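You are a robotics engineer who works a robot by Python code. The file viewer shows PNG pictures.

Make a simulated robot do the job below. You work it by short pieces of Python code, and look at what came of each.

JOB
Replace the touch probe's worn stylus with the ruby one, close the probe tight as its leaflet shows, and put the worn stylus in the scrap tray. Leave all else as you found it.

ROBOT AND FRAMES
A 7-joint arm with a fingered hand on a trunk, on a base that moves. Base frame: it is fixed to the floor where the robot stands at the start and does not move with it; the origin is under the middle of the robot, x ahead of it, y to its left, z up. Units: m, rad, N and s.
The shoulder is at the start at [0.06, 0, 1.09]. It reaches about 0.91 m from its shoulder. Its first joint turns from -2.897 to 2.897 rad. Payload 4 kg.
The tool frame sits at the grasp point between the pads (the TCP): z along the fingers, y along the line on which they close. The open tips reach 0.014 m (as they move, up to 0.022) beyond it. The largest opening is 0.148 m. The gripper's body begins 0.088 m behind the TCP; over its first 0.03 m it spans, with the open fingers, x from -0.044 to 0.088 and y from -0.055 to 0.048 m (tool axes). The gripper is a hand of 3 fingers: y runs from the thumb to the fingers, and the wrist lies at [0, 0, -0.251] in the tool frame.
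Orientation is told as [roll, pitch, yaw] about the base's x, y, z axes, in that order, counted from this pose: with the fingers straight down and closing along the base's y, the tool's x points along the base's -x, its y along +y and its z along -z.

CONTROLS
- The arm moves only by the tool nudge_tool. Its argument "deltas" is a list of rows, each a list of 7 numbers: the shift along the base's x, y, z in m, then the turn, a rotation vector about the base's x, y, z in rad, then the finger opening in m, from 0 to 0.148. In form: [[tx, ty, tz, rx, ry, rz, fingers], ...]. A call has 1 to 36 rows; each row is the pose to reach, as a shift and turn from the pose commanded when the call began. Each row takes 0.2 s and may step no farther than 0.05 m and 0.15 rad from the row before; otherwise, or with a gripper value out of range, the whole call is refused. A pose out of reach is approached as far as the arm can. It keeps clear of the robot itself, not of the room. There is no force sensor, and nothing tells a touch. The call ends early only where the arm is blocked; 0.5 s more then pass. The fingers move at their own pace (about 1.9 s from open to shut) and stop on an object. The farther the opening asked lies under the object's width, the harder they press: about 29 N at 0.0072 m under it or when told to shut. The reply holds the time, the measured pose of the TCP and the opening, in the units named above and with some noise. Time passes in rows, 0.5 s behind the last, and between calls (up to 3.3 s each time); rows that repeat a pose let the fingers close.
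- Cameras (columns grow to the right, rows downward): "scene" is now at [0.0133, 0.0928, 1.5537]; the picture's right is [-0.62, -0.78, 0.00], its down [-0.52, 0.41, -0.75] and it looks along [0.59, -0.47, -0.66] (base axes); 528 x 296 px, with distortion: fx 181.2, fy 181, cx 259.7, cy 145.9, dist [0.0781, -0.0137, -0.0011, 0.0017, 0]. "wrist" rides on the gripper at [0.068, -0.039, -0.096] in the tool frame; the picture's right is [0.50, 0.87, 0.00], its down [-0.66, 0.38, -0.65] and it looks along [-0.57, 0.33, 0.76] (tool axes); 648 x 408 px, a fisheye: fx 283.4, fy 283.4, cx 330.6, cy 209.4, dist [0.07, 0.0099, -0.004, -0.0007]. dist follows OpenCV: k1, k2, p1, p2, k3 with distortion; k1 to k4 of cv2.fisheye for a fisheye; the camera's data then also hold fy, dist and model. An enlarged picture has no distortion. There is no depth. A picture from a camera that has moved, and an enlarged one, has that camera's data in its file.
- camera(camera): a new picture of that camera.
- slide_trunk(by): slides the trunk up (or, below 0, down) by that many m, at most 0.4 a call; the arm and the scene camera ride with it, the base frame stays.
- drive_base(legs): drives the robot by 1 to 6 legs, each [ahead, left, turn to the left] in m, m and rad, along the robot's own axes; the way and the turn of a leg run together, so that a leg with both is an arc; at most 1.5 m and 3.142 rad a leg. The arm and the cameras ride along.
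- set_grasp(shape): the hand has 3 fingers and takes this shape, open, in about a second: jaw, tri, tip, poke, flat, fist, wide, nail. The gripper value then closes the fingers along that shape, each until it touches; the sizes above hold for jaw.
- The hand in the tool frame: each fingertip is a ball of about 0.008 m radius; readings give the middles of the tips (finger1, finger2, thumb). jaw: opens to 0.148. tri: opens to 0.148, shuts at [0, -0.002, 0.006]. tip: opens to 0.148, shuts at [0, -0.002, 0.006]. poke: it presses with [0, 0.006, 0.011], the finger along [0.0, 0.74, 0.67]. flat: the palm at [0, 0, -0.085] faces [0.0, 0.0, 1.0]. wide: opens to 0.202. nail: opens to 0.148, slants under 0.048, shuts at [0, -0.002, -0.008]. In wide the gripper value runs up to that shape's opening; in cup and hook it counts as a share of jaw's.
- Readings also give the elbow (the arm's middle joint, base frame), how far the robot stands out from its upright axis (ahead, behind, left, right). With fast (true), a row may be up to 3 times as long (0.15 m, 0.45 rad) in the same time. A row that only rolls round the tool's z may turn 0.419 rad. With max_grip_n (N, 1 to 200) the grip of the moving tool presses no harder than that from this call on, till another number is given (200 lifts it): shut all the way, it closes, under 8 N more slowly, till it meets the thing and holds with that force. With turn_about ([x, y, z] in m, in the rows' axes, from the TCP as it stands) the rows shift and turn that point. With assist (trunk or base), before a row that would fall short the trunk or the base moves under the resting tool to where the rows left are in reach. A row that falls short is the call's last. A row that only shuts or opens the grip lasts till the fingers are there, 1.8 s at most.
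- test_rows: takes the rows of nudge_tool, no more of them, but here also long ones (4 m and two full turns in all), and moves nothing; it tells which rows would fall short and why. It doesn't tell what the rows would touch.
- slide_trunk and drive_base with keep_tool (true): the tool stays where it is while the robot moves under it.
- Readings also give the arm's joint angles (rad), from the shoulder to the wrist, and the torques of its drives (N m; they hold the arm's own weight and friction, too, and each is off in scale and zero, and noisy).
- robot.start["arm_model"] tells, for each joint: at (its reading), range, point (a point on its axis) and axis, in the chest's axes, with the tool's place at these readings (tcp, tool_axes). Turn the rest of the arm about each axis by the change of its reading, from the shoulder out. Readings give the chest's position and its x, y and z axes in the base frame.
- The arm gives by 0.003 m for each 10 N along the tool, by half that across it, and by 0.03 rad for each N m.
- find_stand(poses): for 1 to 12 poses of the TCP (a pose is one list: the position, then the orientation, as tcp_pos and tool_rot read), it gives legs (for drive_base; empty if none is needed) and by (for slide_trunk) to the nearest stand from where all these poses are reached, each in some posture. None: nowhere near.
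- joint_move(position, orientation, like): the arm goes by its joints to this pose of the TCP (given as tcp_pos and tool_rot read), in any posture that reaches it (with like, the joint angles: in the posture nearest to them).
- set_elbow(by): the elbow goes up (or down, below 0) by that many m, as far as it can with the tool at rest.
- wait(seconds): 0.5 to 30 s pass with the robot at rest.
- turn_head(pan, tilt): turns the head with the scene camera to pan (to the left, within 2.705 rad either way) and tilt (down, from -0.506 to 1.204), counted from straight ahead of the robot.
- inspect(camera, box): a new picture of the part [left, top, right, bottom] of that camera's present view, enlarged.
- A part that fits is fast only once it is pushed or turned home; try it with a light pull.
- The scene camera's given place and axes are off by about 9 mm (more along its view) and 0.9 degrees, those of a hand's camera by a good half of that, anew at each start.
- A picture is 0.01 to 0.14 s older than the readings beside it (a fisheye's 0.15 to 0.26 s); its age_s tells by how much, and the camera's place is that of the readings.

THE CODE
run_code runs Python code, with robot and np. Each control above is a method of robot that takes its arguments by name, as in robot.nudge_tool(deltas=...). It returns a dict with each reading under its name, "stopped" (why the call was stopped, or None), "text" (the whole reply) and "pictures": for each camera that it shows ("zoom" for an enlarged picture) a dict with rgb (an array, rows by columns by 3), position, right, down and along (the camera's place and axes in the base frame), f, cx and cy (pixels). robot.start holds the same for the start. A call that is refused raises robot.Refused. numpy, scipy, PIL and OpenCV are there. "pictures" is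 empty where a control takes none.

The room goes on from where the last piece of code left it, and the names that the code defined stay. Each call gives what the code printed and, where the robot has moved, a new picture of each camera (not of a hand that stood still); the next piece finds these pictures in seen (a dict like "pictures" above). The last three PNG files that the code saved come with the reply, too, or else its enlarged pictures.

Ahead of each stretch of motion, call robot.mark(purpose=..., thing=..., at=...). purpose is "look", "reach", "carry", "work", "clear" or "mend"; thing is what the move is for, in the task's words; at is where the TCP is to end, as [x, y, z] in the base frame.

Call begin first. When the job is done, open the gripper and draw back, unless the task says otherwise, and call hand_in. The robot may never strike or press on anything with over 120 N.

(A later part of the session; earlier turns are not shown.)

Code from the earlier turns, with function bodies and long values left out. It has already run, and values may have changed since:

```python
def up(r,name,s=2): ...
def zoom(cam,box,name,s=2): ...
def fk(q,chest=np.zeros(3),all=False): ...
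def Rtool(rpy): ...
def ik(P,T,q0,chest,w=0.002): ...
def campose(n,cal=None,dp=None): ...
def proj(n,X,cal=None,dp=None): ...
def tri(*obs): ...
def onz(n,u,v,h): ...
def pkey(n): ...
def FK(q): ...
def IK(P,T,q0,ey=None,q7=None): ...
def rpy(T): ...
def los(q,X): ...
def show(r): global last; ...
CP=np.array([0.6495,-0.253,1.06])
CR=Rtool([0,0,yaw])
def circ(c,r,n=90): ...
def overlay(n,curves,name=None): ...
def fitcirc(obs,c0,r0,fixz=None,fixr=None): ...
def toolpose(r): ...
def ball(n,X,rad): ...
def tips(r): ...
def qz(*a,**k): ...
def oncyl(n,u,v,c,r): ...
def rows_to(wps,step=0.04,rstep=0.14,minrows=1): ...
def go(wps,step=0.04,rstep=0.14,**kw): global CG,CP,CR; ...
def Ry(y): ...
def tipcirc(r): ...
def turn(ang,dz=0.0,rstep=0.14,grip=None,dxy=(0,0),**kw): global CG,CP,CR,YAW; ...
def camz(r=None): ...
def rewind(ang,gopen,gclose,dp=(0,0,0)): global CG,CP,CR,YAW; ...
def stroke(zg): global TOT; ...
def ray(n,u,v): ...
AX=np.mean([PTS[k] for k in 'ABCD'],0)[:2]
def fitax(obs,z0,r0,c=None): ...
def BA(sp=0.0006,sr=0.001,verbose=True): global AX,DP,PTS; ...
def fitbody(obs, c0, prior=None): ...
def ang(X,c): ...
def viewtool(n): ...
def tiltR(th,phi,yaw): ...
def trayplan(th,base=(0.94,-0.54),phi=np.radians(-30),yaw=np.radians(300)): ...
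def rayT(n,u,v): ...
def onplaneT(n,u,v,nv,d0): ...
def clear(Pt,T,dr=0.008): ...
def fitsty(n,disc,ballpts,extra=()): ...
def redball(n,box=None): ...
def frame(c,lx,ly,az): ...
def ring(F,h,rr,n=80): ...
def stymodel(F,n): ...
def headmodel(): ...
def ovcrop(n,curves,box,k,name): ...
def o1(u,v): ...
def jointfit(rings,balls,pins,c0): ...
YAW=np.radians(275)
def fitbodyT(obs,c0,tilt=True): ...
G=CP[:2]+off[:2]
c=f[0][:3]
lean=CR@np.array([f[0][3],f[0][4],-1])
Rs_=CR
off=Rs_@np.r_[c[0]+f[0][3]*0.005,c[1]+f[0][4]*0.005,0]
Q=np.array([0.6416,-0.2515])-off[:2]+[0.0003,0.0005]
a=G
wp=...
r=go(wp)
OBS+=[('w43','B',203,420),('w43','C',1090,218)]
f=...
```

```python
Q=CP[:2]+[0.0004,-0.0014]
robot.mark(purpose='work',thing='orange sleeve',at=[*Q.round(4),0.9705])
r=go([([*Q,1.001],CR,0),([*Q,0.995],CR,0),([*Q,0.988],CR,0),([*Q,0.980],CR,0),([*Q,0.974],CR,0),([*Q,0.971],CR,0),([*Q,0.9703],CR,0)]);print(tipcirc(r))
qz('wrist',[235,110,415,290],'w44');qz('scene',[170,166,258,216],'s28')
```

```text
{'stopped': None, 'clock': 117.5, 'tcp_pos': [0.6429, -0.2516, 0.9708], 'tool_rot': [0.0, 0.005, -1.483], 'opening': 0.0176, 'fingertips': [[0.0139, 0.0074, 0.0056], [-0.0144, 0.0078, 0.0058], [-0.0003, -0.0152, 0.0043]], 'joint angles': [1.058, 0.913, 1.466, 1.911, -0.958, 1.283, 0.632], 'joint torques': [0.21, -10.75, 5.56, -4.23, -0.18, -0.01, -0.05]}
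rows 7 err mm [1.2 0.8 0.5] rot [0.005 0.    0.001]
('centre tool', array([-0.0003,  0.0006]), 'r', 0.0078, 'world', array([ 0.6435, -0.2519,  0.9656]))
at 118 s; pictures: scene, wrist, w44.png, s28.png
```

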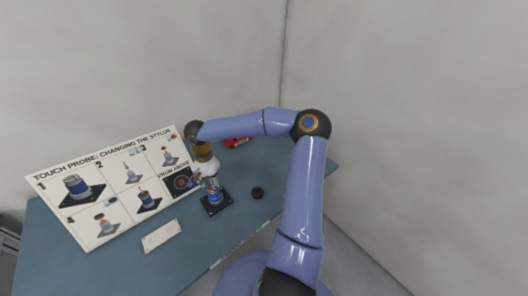

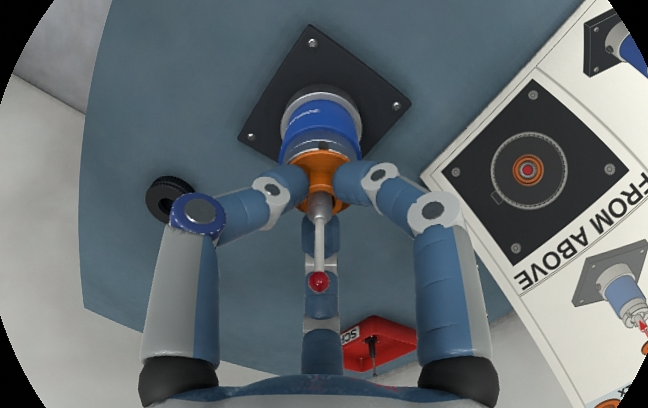

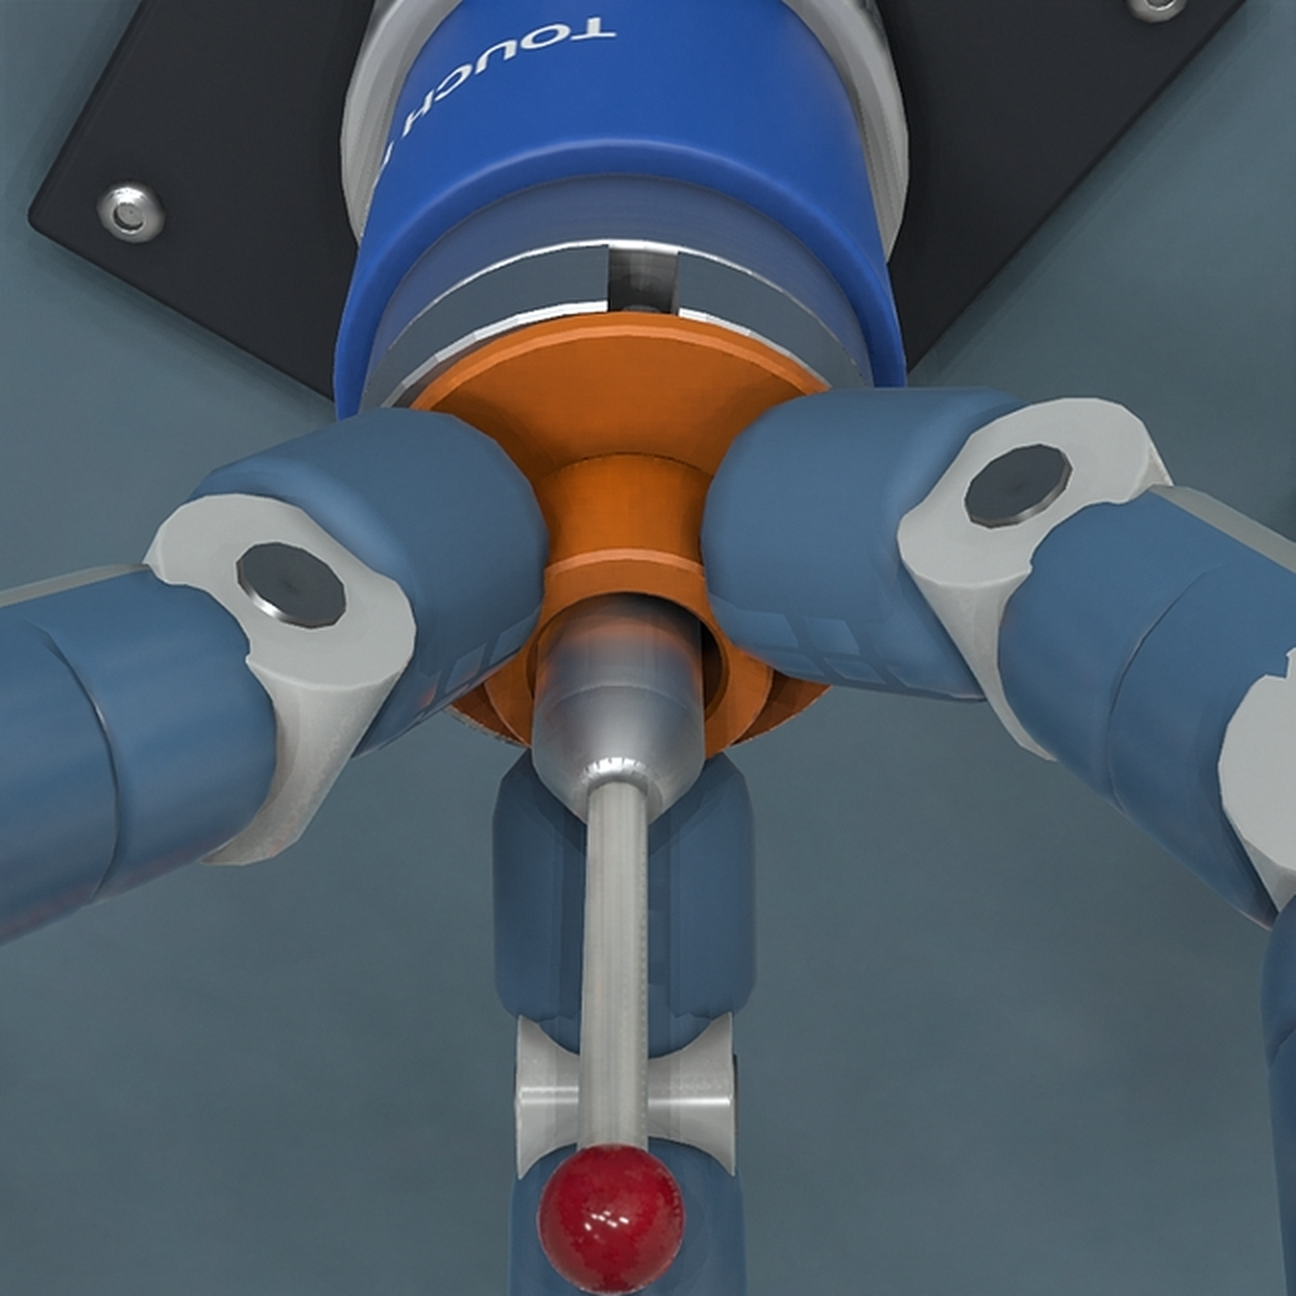

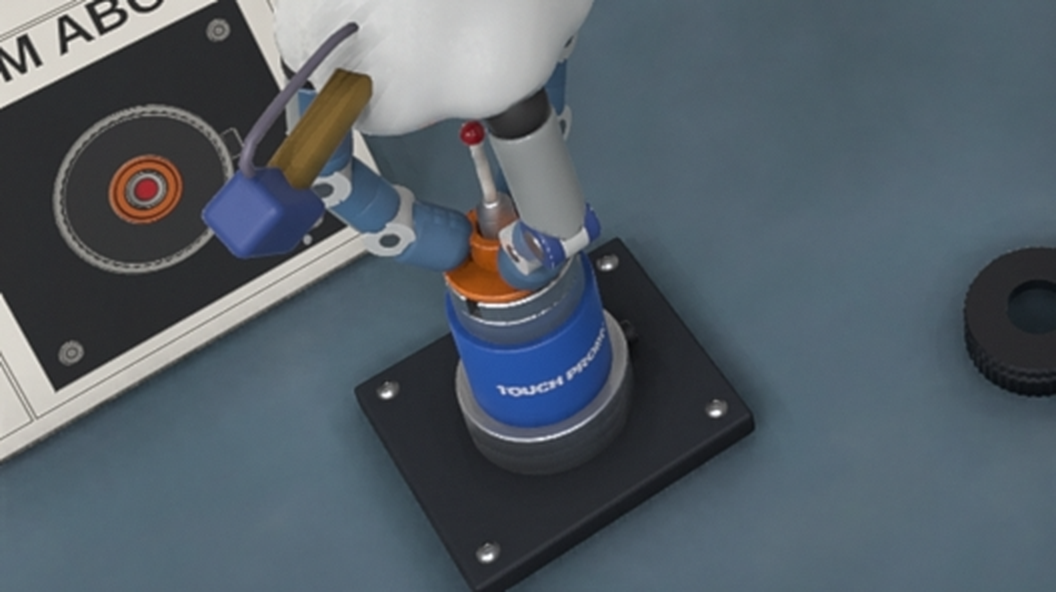

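```python
OBS+=[('w44','B',132,213)];BA(verbose=False)
h,_=fitcirc([('w44',605,241),('w44',682,245),('w44',450,297),('w44',800,300),('w44',378,385),('w44',862,370)],[*AX,.94],.022,fixz=.9395,fixr=.022);print(h)
s_,_=fitcirc([('w44',622,326),('w44',428,405),('w44',812,390),('w44',452,711),('w44',825,690),('w44',522,744),('w44',745,742)],[*AX,.9524],.0204,fixz=.9524);print(s_, AX)
```

```text
[ 0.642  -0.2521  0.9395  0.022 ]
[ 0.6414 -0.2508  0.9524  0.0204] [ 0.64144519 -0.25188488]
at 118 s; pictures: none, as the robot has not moved
```

```python
a=CP[:2]+[0.0002,-0.001]
robot.mark(purpose='clear',thing='orange sleeve',at=[*a.round(4),1.04])
r=go([([*a,0.9712],CR,0),([*a,0.9712],CR,0.032),([*a,0.99],CR,0.034),([*a,1.02],CR,0.04),([*a,1.04],CR,0.05)])
qz('wrist',[245,35,405,195],'w45')
CAP=np.array([0.5575,-0.4105]);y0=YAW;y1=y0+1.65
robot.mark(purpose='reach',thing='touch probe cap',at=[*CAP,0.865])
wp=[([*(a+(CAP-a)*0.2),1.045],Ry(y0+0.14),0.068),([*(a+(CAP-a)*0.65),1.02],Ry(y0+0.56),0.068),([*(a+(CAP-a)*0.95),0.96],Ry(y0+1.12),0.068),([*CAP,0.905],Ry(y1),0.068),([*CAP,0.89],Ry(y1),0.068),([*CAP,0.888],Ry(y1),0.068)]
r=go(wp,rstep=0.145);YAW=y1
qz('wrist',[200,50,440,290],'w46');qz('scene',[170,166,258,216],'s29')
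```

```text
{'stopped': None, 'clock': 119.7, 'tcp_pos': [0.6422, -0.2532, 1.0381], 'tool_rot': [0.0, 0.004, -1.484], 'opening': 0.0486, 'fingertips': [[0.0285, 0.0154, 0.0061], [-0.0279, 0.0173, 0.0061], [0.0004, -0.0335, 0.0063]], 'joint angles': [1.096, 0.845, 1.583, 1.81, -0.855, 1.419, 0.567], 'joint torques': [-0.34, -11.42, 5.75, -5.13, 0.11, 0.04, 0.0]}
rows 5 err mm [ 0.3  0.2 -1.9] rot [ 0.004  0.    -0.   ]
{'stopped': None, 'clock': 123.0, 'tcp_pos': [0.5578, -0.4111, 0.8883], 'tool_rot': [0.004, -0.002, 0.167], 'opening': 0.0668, 'fingertips': [[0.0357, 0.0212, 0.0058], [-0.0365, 0.0214, 0.0061], [0.0, -0.0421, 0.0056]], 'joint angles': [1.552, 1.361, 1.593, 2.114, -1.377, 1.482, -1.19], 'joint torques': [0.21, -12.52, 7.5, -2.07, 0.04, 0.0, -0.06]}
rows 14 err mm [ 0.3 -0.6  0.3] rot [ 0.004 -0.001  0.001]
at 123 s; pictures: scene, wrist, w45.png, w46.png, s29.png
```

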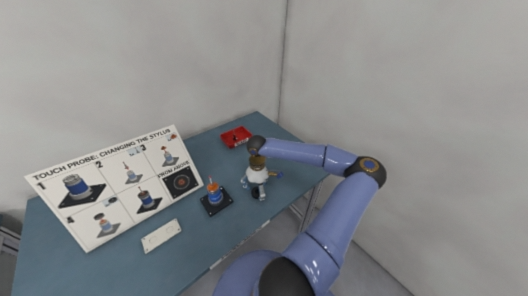

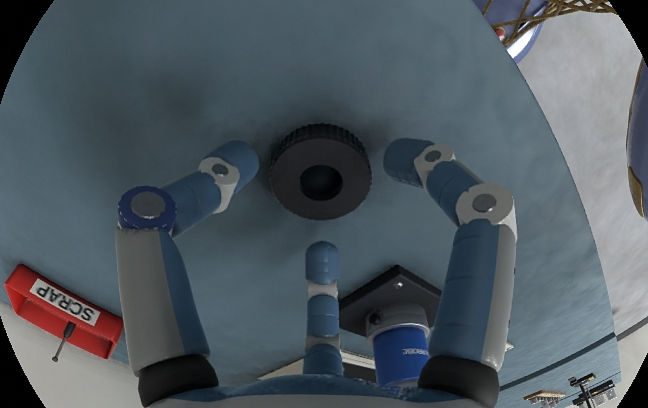

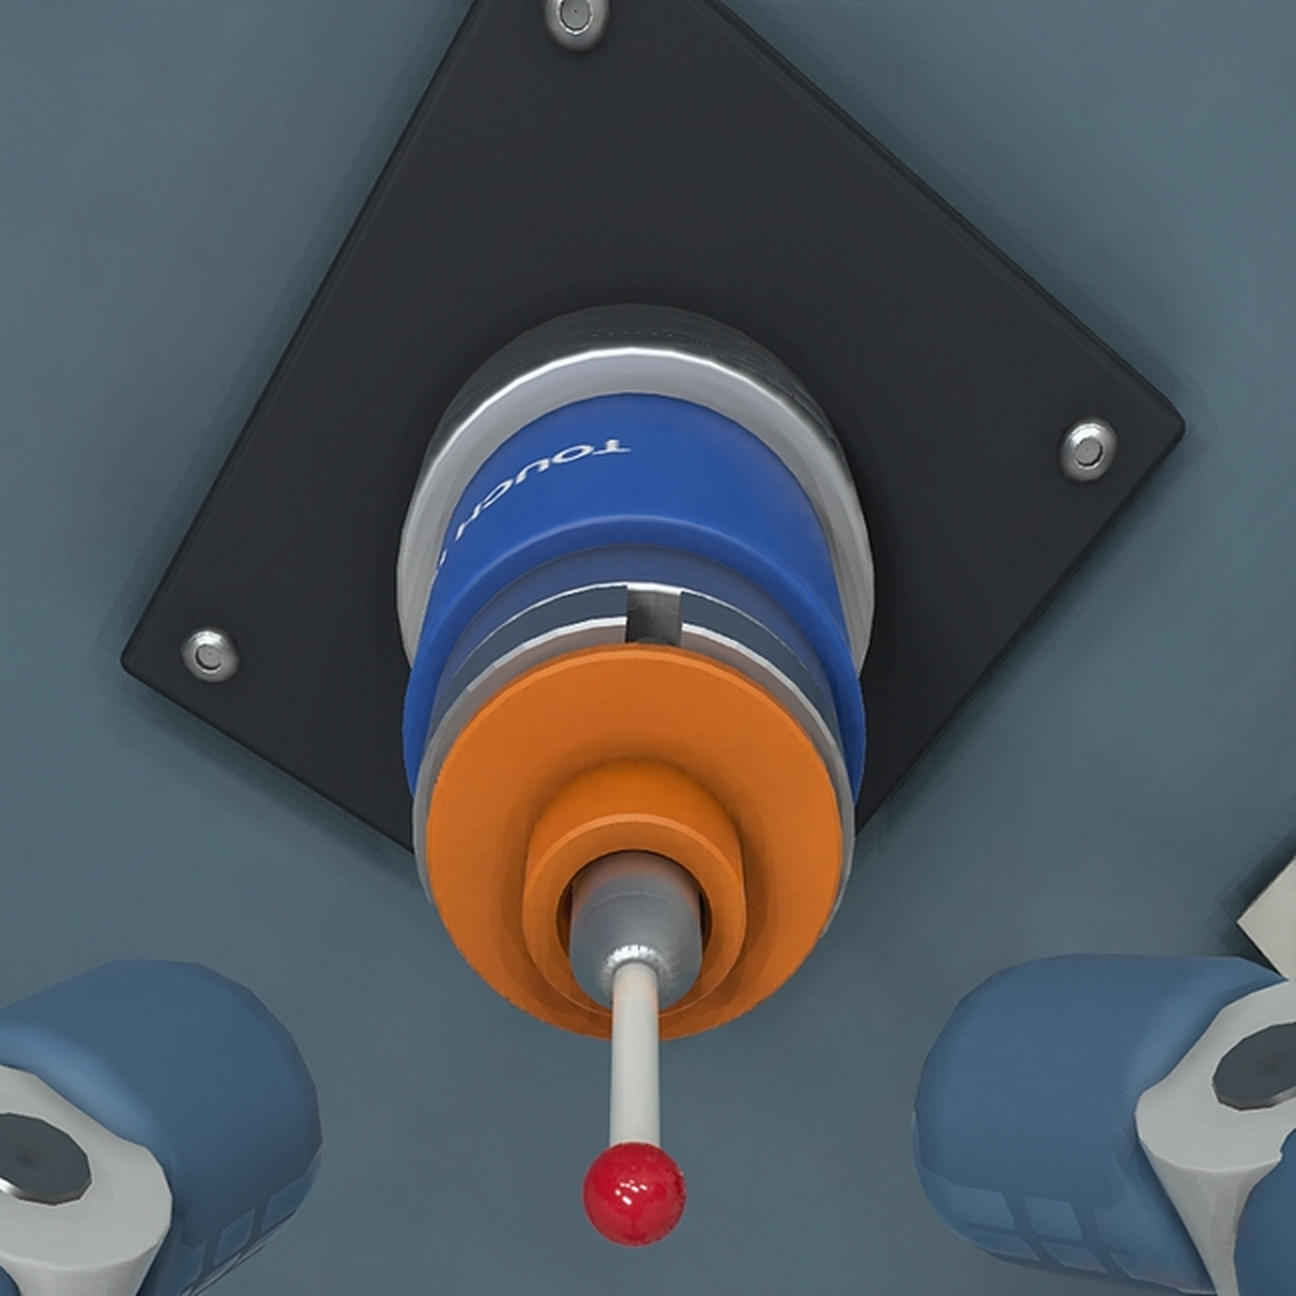

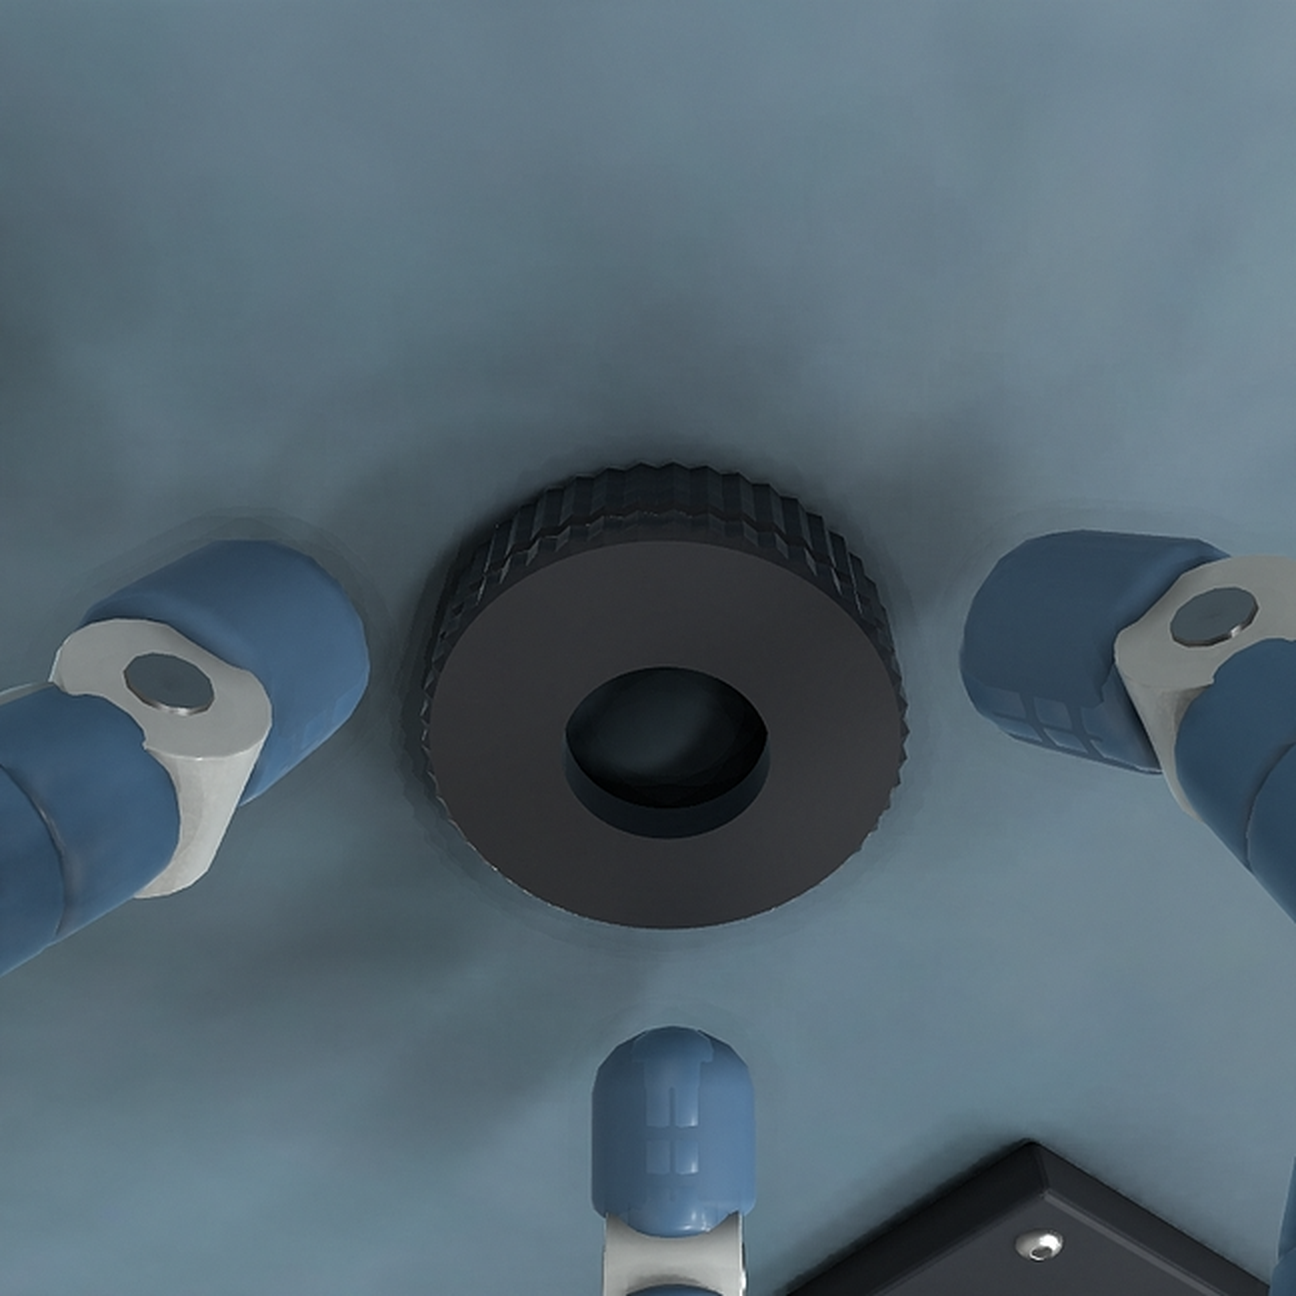

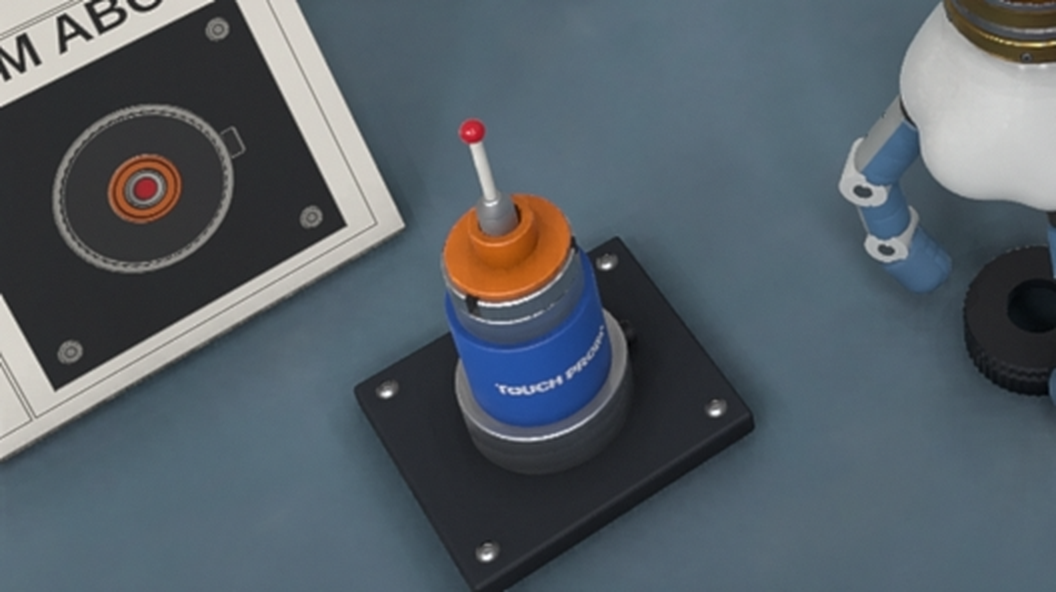

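```python
f=fitbodyT([('w46',667,541,0,.0262),('w46',430,745,0,.0262),('w46',901,740,0,.0262),('w46',667,929,0,.0262),('w46',565,752,0,.0114),('w46',770,752,0,.0114),('w46',667,667,0,.0114),('w46',667,839,0,.0114)],[0,0,.02],False);print(f)
print(fitcirc([('w46',667,541),('w46',430,745),('w46',901,740),('w46',667,929)],[*CAP,.867],.0262,fixz=.867))
G=CP[:2]+(CR@np.r_[f[0][:2],0])[:2];print(G)
assert np.linalg.norm(G-CAP)<0.004
r=go([([*G,0.872],CR,0.068),([*G,0.8652],CR,0.068),([*G,0.8652],CR,0.0),([*G,0.8652],CR,0.0)],max_grip_n=200);print(tipcirc(r))
qz('wrist',[200,70,440,310],'w47')
```

```text
(array([ 0.001 , -0.0005,  0.0192, -0.    ,  0.0003]), array([0.0001, 0.0001, 0.0002, 0.0019, 0.002 ]), np.float64(1.45))
(array([ 0.5567, -0.4108,  0.867 ,  0.0264]), np.float64(3e-05))
[ 0.55659668 -0.41115879]
{'stopped': None, 'clock': 125.2, 'tcp_pos': [0.5569, -0.4116, 0.8659], 'tool_rot': [0.004, -0.002, 0.167], 'opening': 0.0502, 'fingertips': [[0.0282, 0.0158, 0.0051], [-0.0269, 0.0168, 0.0047], [-0.0006, -0.0317, 0.0045]], 'joint angles': [1.545, 1.391, 1.548, 2.119, -1.426, 1.457, -1.182], 'joint torques': [-0.15, -12.9, 7.58, -1.62, -0.06, -0.01, -0.05]}
rows 4 err mm [ 0.3 -0.4  0.7] rot [ 0.004 -0.001  0.001]
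('centre tool', array([0.0004, 0.0002]), 'r', 0.0239, 'world', array([ 0.5565, -0.4114,  0.8611]))
at 125 s; pictures: scene, wrist, w47.png
```

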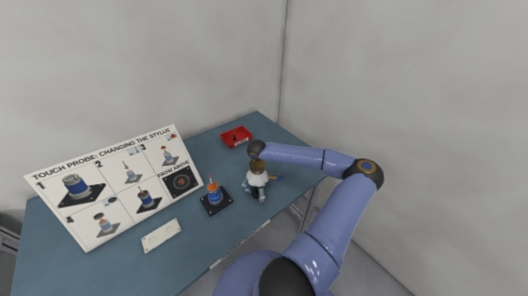

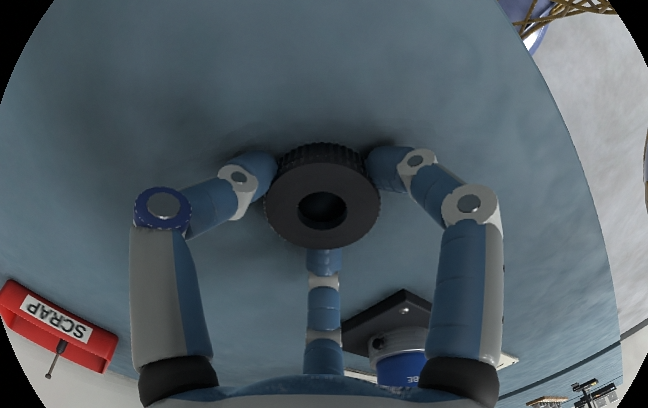

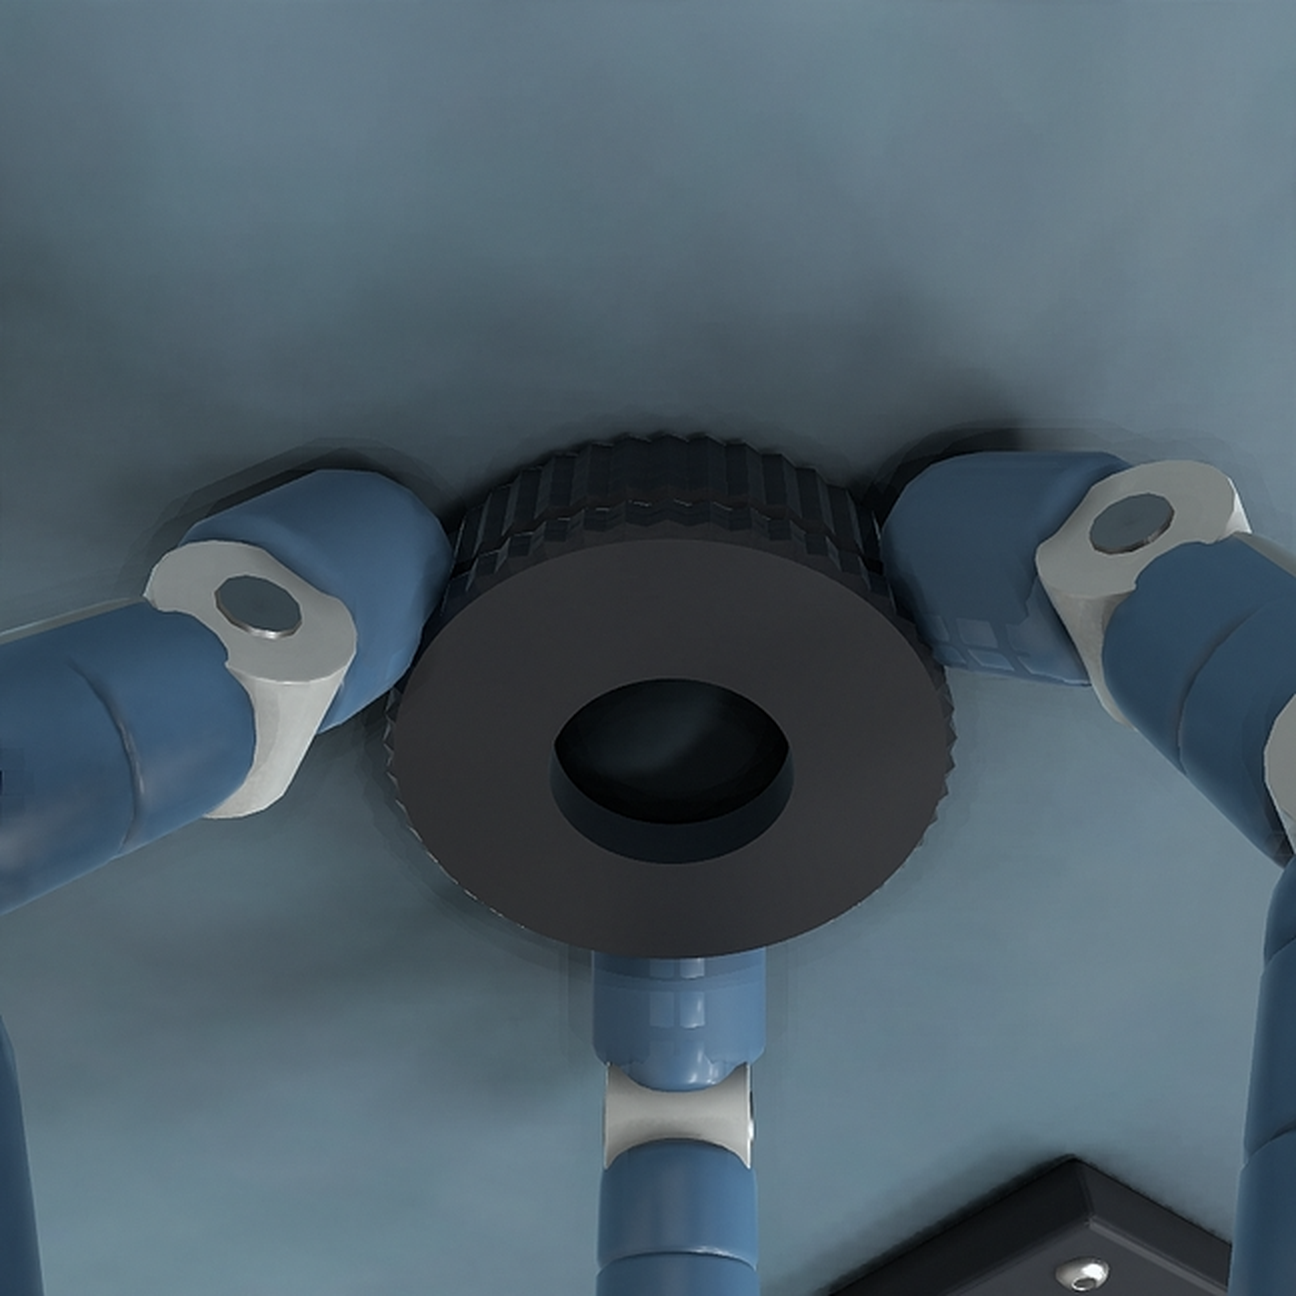

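```python
f=fitbodyT([('w47',672,539,0,.0262),('w47',394,745,0,.0262),('w47',947,745,0,.0262),('w47',672,958,0,.0262),('w47',550,765,0,.0114),('w47',794,765,0,.0114),('w47',672,679,0,.0114),('w47',672,863,0,.0114)],[0,0,-.002]);print(f)
f0=fitbodyT([('w21',384,775,0,.0262),('w21',948,775,0,.0262),('w21',667,568,0,.0262),('w21',667,989,0,.0262),('w21',480,621,0,.0262),('w21',850,620,0,.0262)],[0,0,-.004]);print('as unscrewed',f0)
y0=YAW;y1=8.40;a=G;Q=np.array([0.6415,-0.2518])
robot.mark(purpose='carry',thing='touch probe cap',at=[*Q,0.961])
Y=lambda t:Ry(y0+(y1-y0)*t)
wp=[([*a,0.875],CR,0),([*a,0.91],Y(1/14),0),([*(a+(Q-a)*0.1),0.975],Y(4/14),0),([*(a+(Q-a)*0.45),1.035],Y(7/14),0),([*(a+(Q-a)*0.85),1.053],Y(10/14),0),([*Q,1.046],Y(12/14),0),([*Q,1.02],Y(1),0),([*Q,0.998],Y(1),0),([*Q,0.987],Y(1),0),([*Q,0.9855],Y(1),0),([*Q,0.985],Y(1),0)]
print(robot.test_rows(deltas=rows_to(wp,0.04,0.145)[0])['text'])
r=go(wp,rstep=0.145);YAW=y1;print([l for l in r['text'].split('\n') if 'allow' in l or 'elbow' in l])
qz('wrist',[200,30,440,270],'w48');qz('scene',[170,166,258,216],'s30')
```

```text
(array([ 0.0025, -0.0003, -0.0049, -0.0016,  0.0145]), array([0.0002, 0.0001, 0.0002, 0.0144, 0.0255]), np.float64(1.47))
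as unscrewed (array([ 0.0015, -0.0002, -0.0083,  0.0005,  0.009 ]), array([0.0002, 0.0001, 0.0003, 0.0057, 0.0081]), np.float64(0.23))
every row is in reach
fingertips at the last pose, as now bent (base frame): [[0.642, -0.284, 0.98], [0.613, -0.238, 0.98], [0.668, -0.236, 0.98]]
{'stopped': None, 'clock': 129.2, 'tcp_pos': [0.6423, -0.2518, 0.9837], 'tool_rot': [0.001, -0.003, 2.11], 'opening': 0.0502, 'fingertips': [[0.0277, 0.017, 0.0049], [-0.0285, 0.0157, 0.0051], [-0.0006, -0.0317, 0.0045]], 'joint angles': [1.038, 1.285, 1.775, 1.894, -1.232, 1.665, -2.789], 'joint torques': [0.35, -12.97, 7.71, -2.56, -0.12, -0.11, -0.01]}
rows 19 err mm [ 0.8  0.  -1.3] rot [ 0.002  0.002 -0.007]
['elbow: [0.414, -0.4819, 1.1953]', "joints allow a turn about the tool's z of: [6.283, -0.175]"]
at 129 s; pictures: scene, wrist, w48.png, s30.png
```

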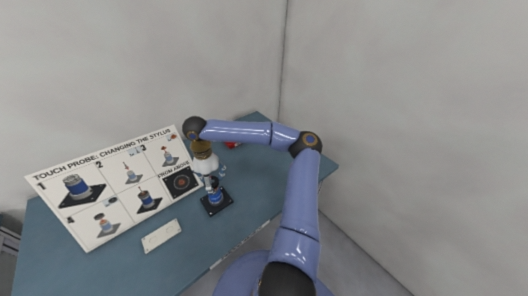

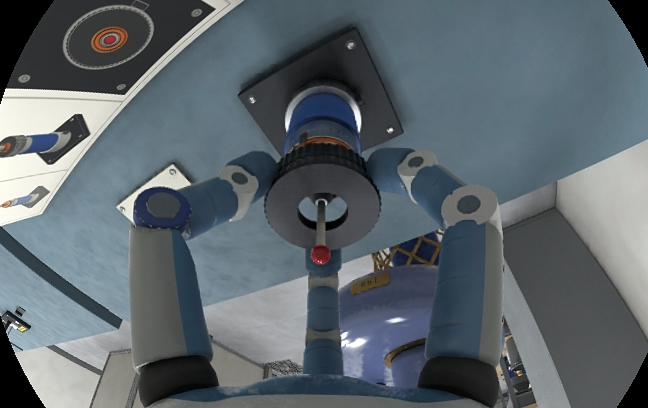

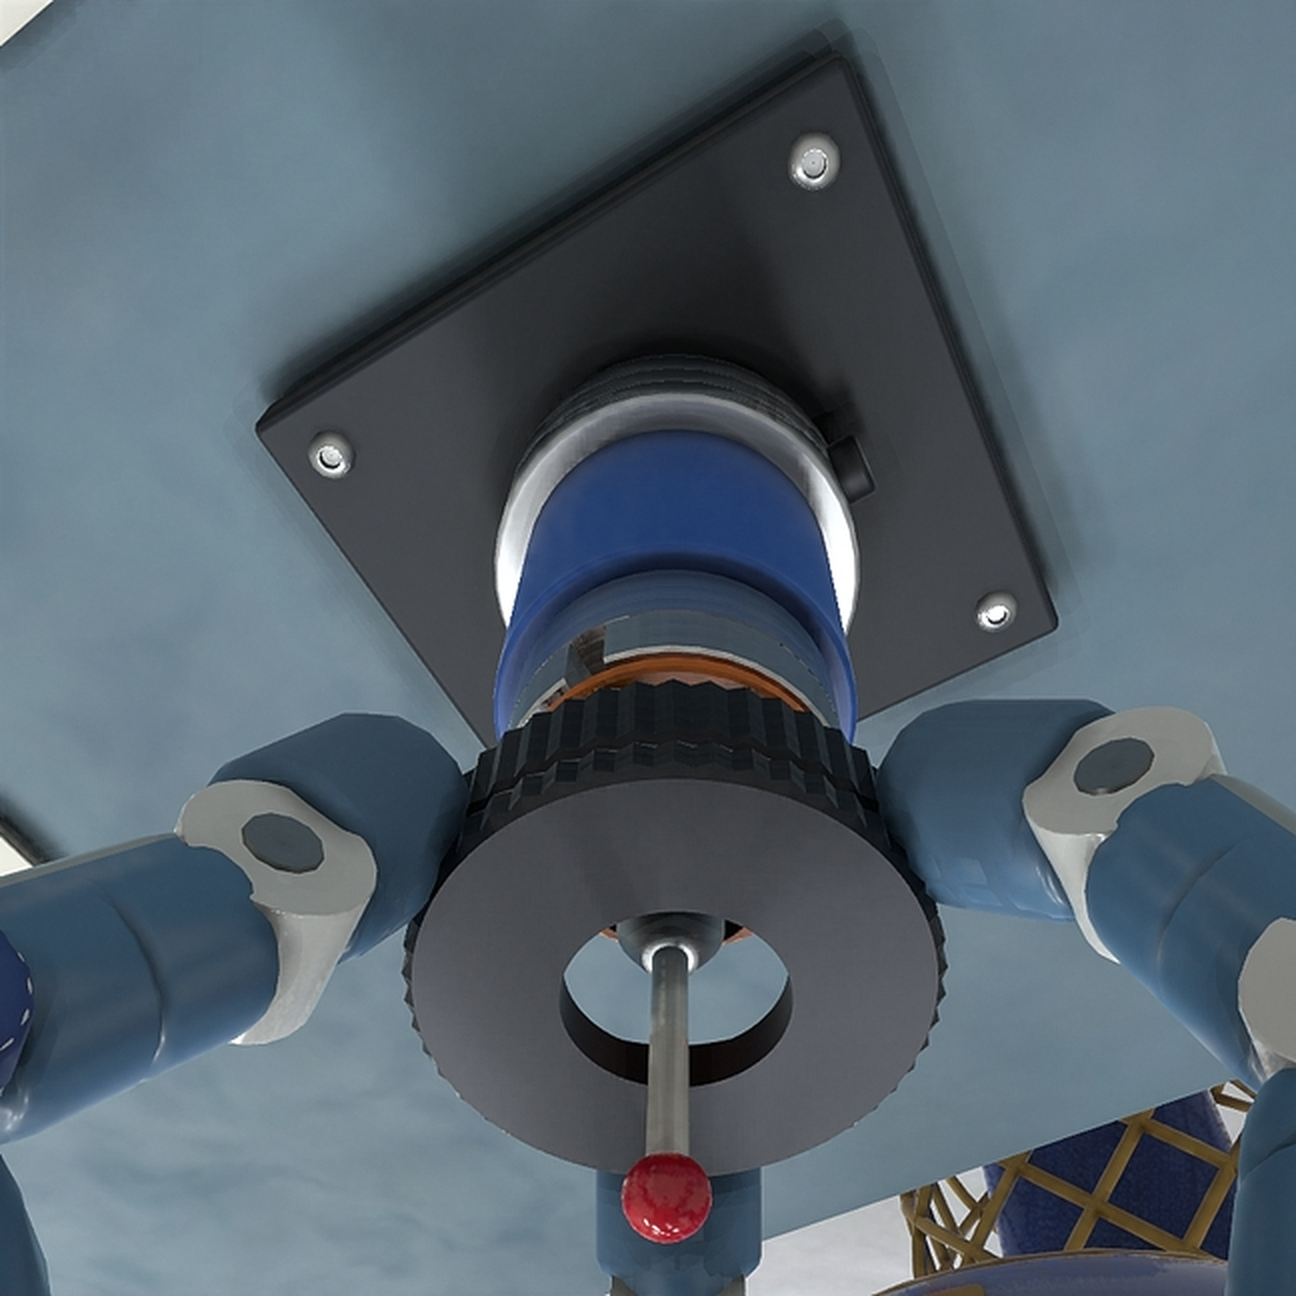

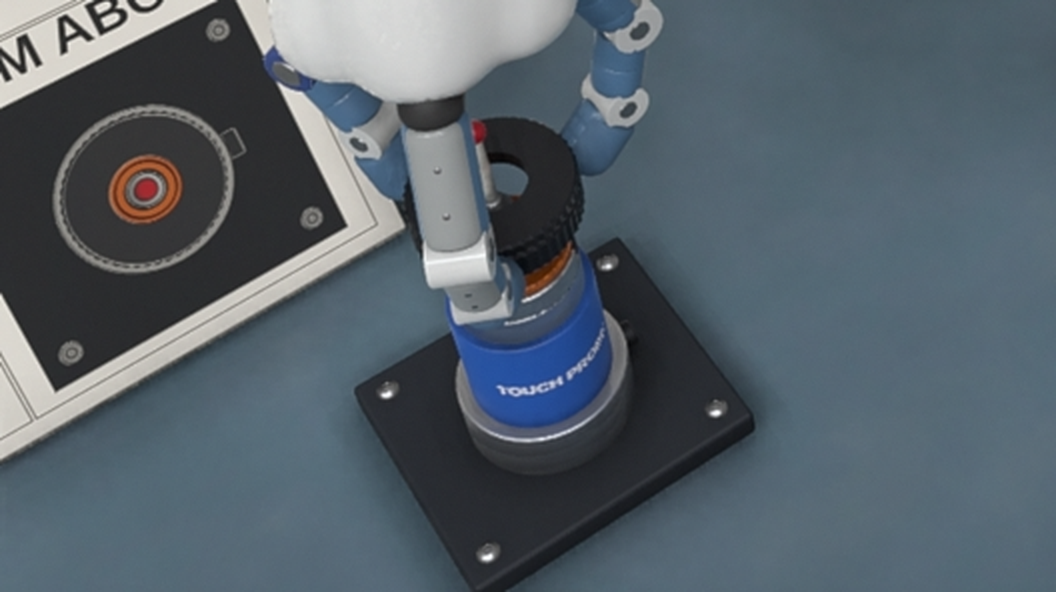

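```python
OBS+=[('w48','C',332,456),('w48','D',815,161),('w48','B',996,611),('s30','A',487,553),('s30','B',716,409),('s30','C',388,391),('s30','D',608,264)];BA(verbose=False)
c14=[('w14',386,775),('w14',955,775),('w14',670,578),('w14',670,998)]
print(fitax(c14,.96,.0265,np.array([0.6416,-0.2519])),'w11',fitax([('w11',389,785),('w11',958,785),('w11',672,587),('w11',672,1002)],.96,.0265,np.array([0.6416,-0.2519])),'w10',fitax([('w10',401,1035),('w10',932,1035),('w10',666,852),('w10',666,1250)],.96,.0265,np.array([0.6416,-0.2519])))
o=[('w48',413,975),('w48',938,975),('w48',676,780),('w48',600,1168),('w48',760,1167)]
for rr in (.0262,.0264,.0266):print(rr,fitcirc(o,[*AX,.987],rr,fixr=rr))
print('with scene',fitcirc(o+[('s30',578,178),('s30',510,118),('s30',550,133)],[*AX,.987],.0264))
print('probe',fitcirc([('w48',495,730),('w48',857,735),('w48',676,552)],[*AX,.93],.025,fixz=.9285),AX,viewtool('w48')[0])
```

```text
(array([0.9605, 0.0266]), np.float64(0.00016)) w11 (array([0.9596, 0.0266]), np.float64(0.00051)) w10 (array([0.9591, 0.0266]), np.float64(0.00027))
0.0262 (array([ 0.6428, -0.2533,  0.9888,  0.0262]), np.float64(5e-05))
0.0264 (array([ 0.6422, -0.253 ,  0.9881,  0.0264]), np.float64(5e-05))
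0.0266 (array([ 0.6416, -0.2527,  0.9873,  0.0266]), np.float64(5e-05))
with scene (array([ 0.6407, -0.2523,  0.9861,  0.0271]), np.float64(0.00048))
probe (array([ 0.6408, -0.2517,  0.9285,  0.025 ]), np.float64(0.0)) [ 0.64144403 -0.25193017] [ 0.64223808 -0.25170682  0.98462464]
at 129 s; pictures: none, as the robot has not moved
```

```python
Q=CP[:2]+[-0.0002,0.0006]
robot.mark(purpose='work',thing='touch probe cap',at=[*Q.round(4),0.957])
r=go([([*Q,0.978],CR,0),([*Q,0.971],CR,0),([*Q,0.966],CR,0),([*Q,0.962],CR,0),([*Q,0.9598],CR,0),([*Q,0.959],CR,0)]);print(tipcirc(r))
qz('wrist',[200,70,440,310],'w49')
```

```text
{'stopped': None, 'clock': 130.7, 'tcp_pos': [0.6413, -0.2522, 0.9662], 'tool_rot': [-0.01, 0.006, 2.112], 'opening': 0.051, 'fingertips': [[0.0269, 0.0161, 0.0043], [-0.0281, 0.0168, 0.0047], [-0.0006, -0.0317, 0.0045]], 'joint angles': [1.044, 1.314, 1.752, 1.927, -1.274, 1.639, -2.773], 'joint torques': [-0.32, -7.9, -0.41, -0.39, 0.06, -0.03, -0.06]}
rows 6 err mm [ 0.  -1.   7.2] rot [ 0.    -0.012 -0.005]
('centre tool', array([-0.0008,  0.0002]), 'r', 0.0239, 'world', array([ 0.6407, -0.2516,  0.9617]))
at 131 s; pictures: scene, wrist, w49.png
```

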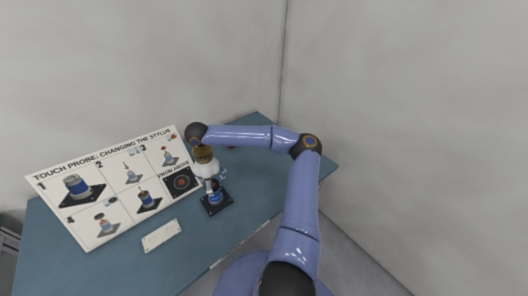

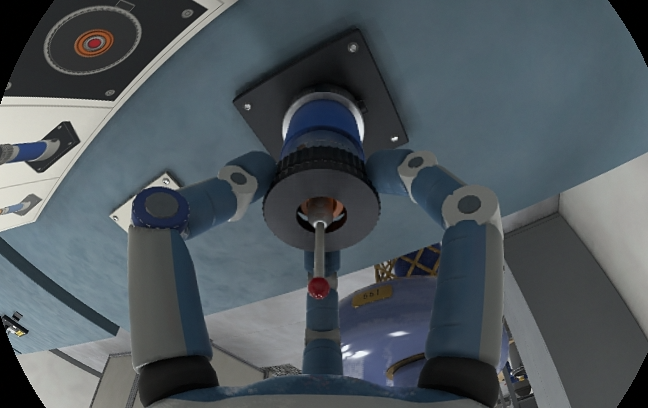

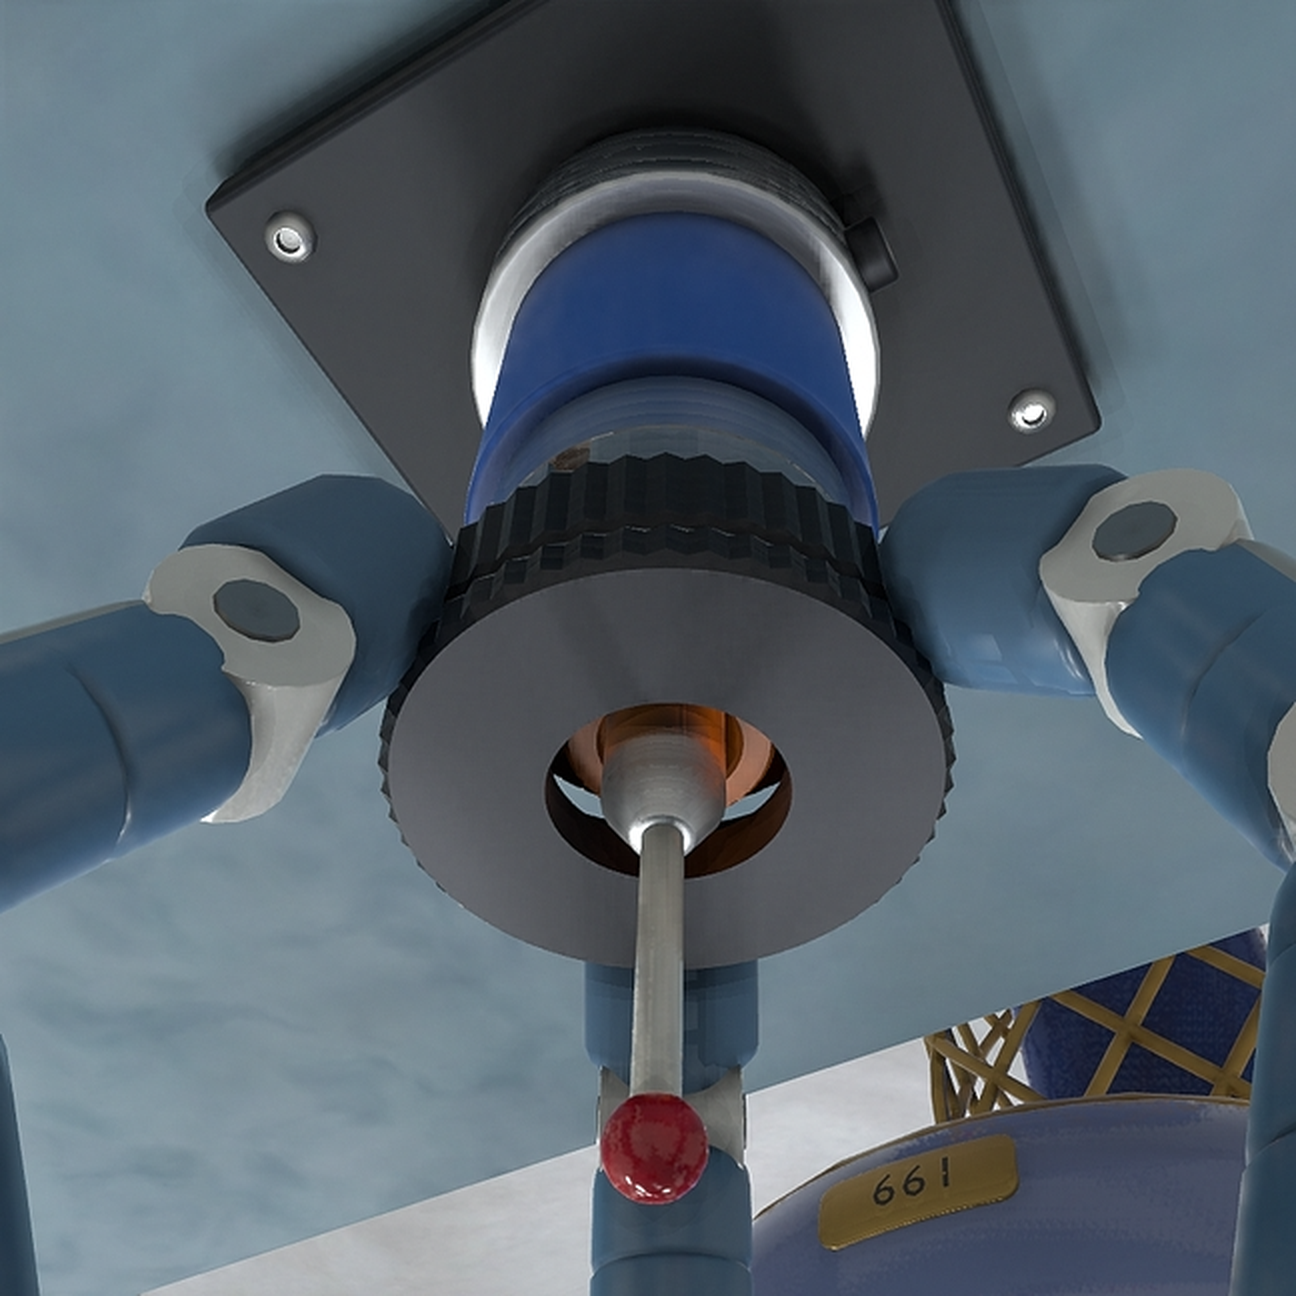

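```python
OBS+=[('w49','C',290,237),('w49','B',1032,411)];BA(verbose=False)
qz('wrist',[268,160,376,268],'w49b');qz('scene',[170,166,258,216],'s31');ovcrop('s31',[],(400,90,640,350),5,'o1.png')
f=fitbody([('w49',668,568,0,.0266),('w49',389,765,0,.0266),('w49',946,765,0,.0266),('w49',620,965,0,.0266),('w49',720,965,0,.0266),('w49',470,630,0,.0266),('w49',865,628,0,.0266),('w49',470,910,0,.0266),('w49',870,905,0,.0266),('w49',545,793,0,.0116),('w49',792,793,0,.0116),('w49',668,703,0,.0116),('w49',640,876,0,.0116)],[*AX,.97]);print('cap',f)
print('hole radius check',fitcirc([('w14',544,808),('w14',797,808),('w14',670,719)],[*AX,.96],.0116,fixz=.9605))
OBS+=[('w45','B',211,655),('w45','C',1089,449)];BA(verbose=False)
print('neck in w45',fitcirc([('w45',523,910),('w45',746,910),('w45',634,814),('w45',600,1010),('w45',675,1010)],[*AX,.9654],.0104,fixz=.9654),'flange',fitcirc([('w45',426,845),('w45',841,840),('w45',634,650),('w45',600,1037),('w45',680,1037)],[*AX,.9524],.0204,fixz=.9524),'head',fitcirc([('w45',413,830),('w45',855,825),('w45',620,618),('w45',690,622)],[*AX,.95],.022,fixz=.9492))
print(viewtool('w49'))
```

```text
cap (array([ 0.6397, -0.2516,  0.9713, -0.0649,  0.0136]), array([0.0001, 0.0001, 0.0002, 0.0033, 0.0034]), np.float64(1.55))
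hole radius check (array([ 0.6413, -0.2517,  0.9605,  0.012 ]), np.float64(0.0))
neck in w45 (array([ 0.6421, -0.2531,  0.9654,  0.0105]), np.float64(9e-05)) flange (array([ 0.642 , -0.2531,  0.9524,  0.0207]), np.float64(5e-05)) head (array([ 0.6418, -0.2527,  0.9492,  0.0223]), np.float64(9e-05))
(array([ 0.64029935, -0.2512268 ,  0.966405  ]), array([[ 0.51537663, -0.85688321,  0.01175163],
       [-0.85695205, -0.51539288,  0.00183378],
       [ 0.00448537, -0.01101567, -0.99992927]]))
at 131 s; pictures: w49b.png, s31.png, o1.png
```

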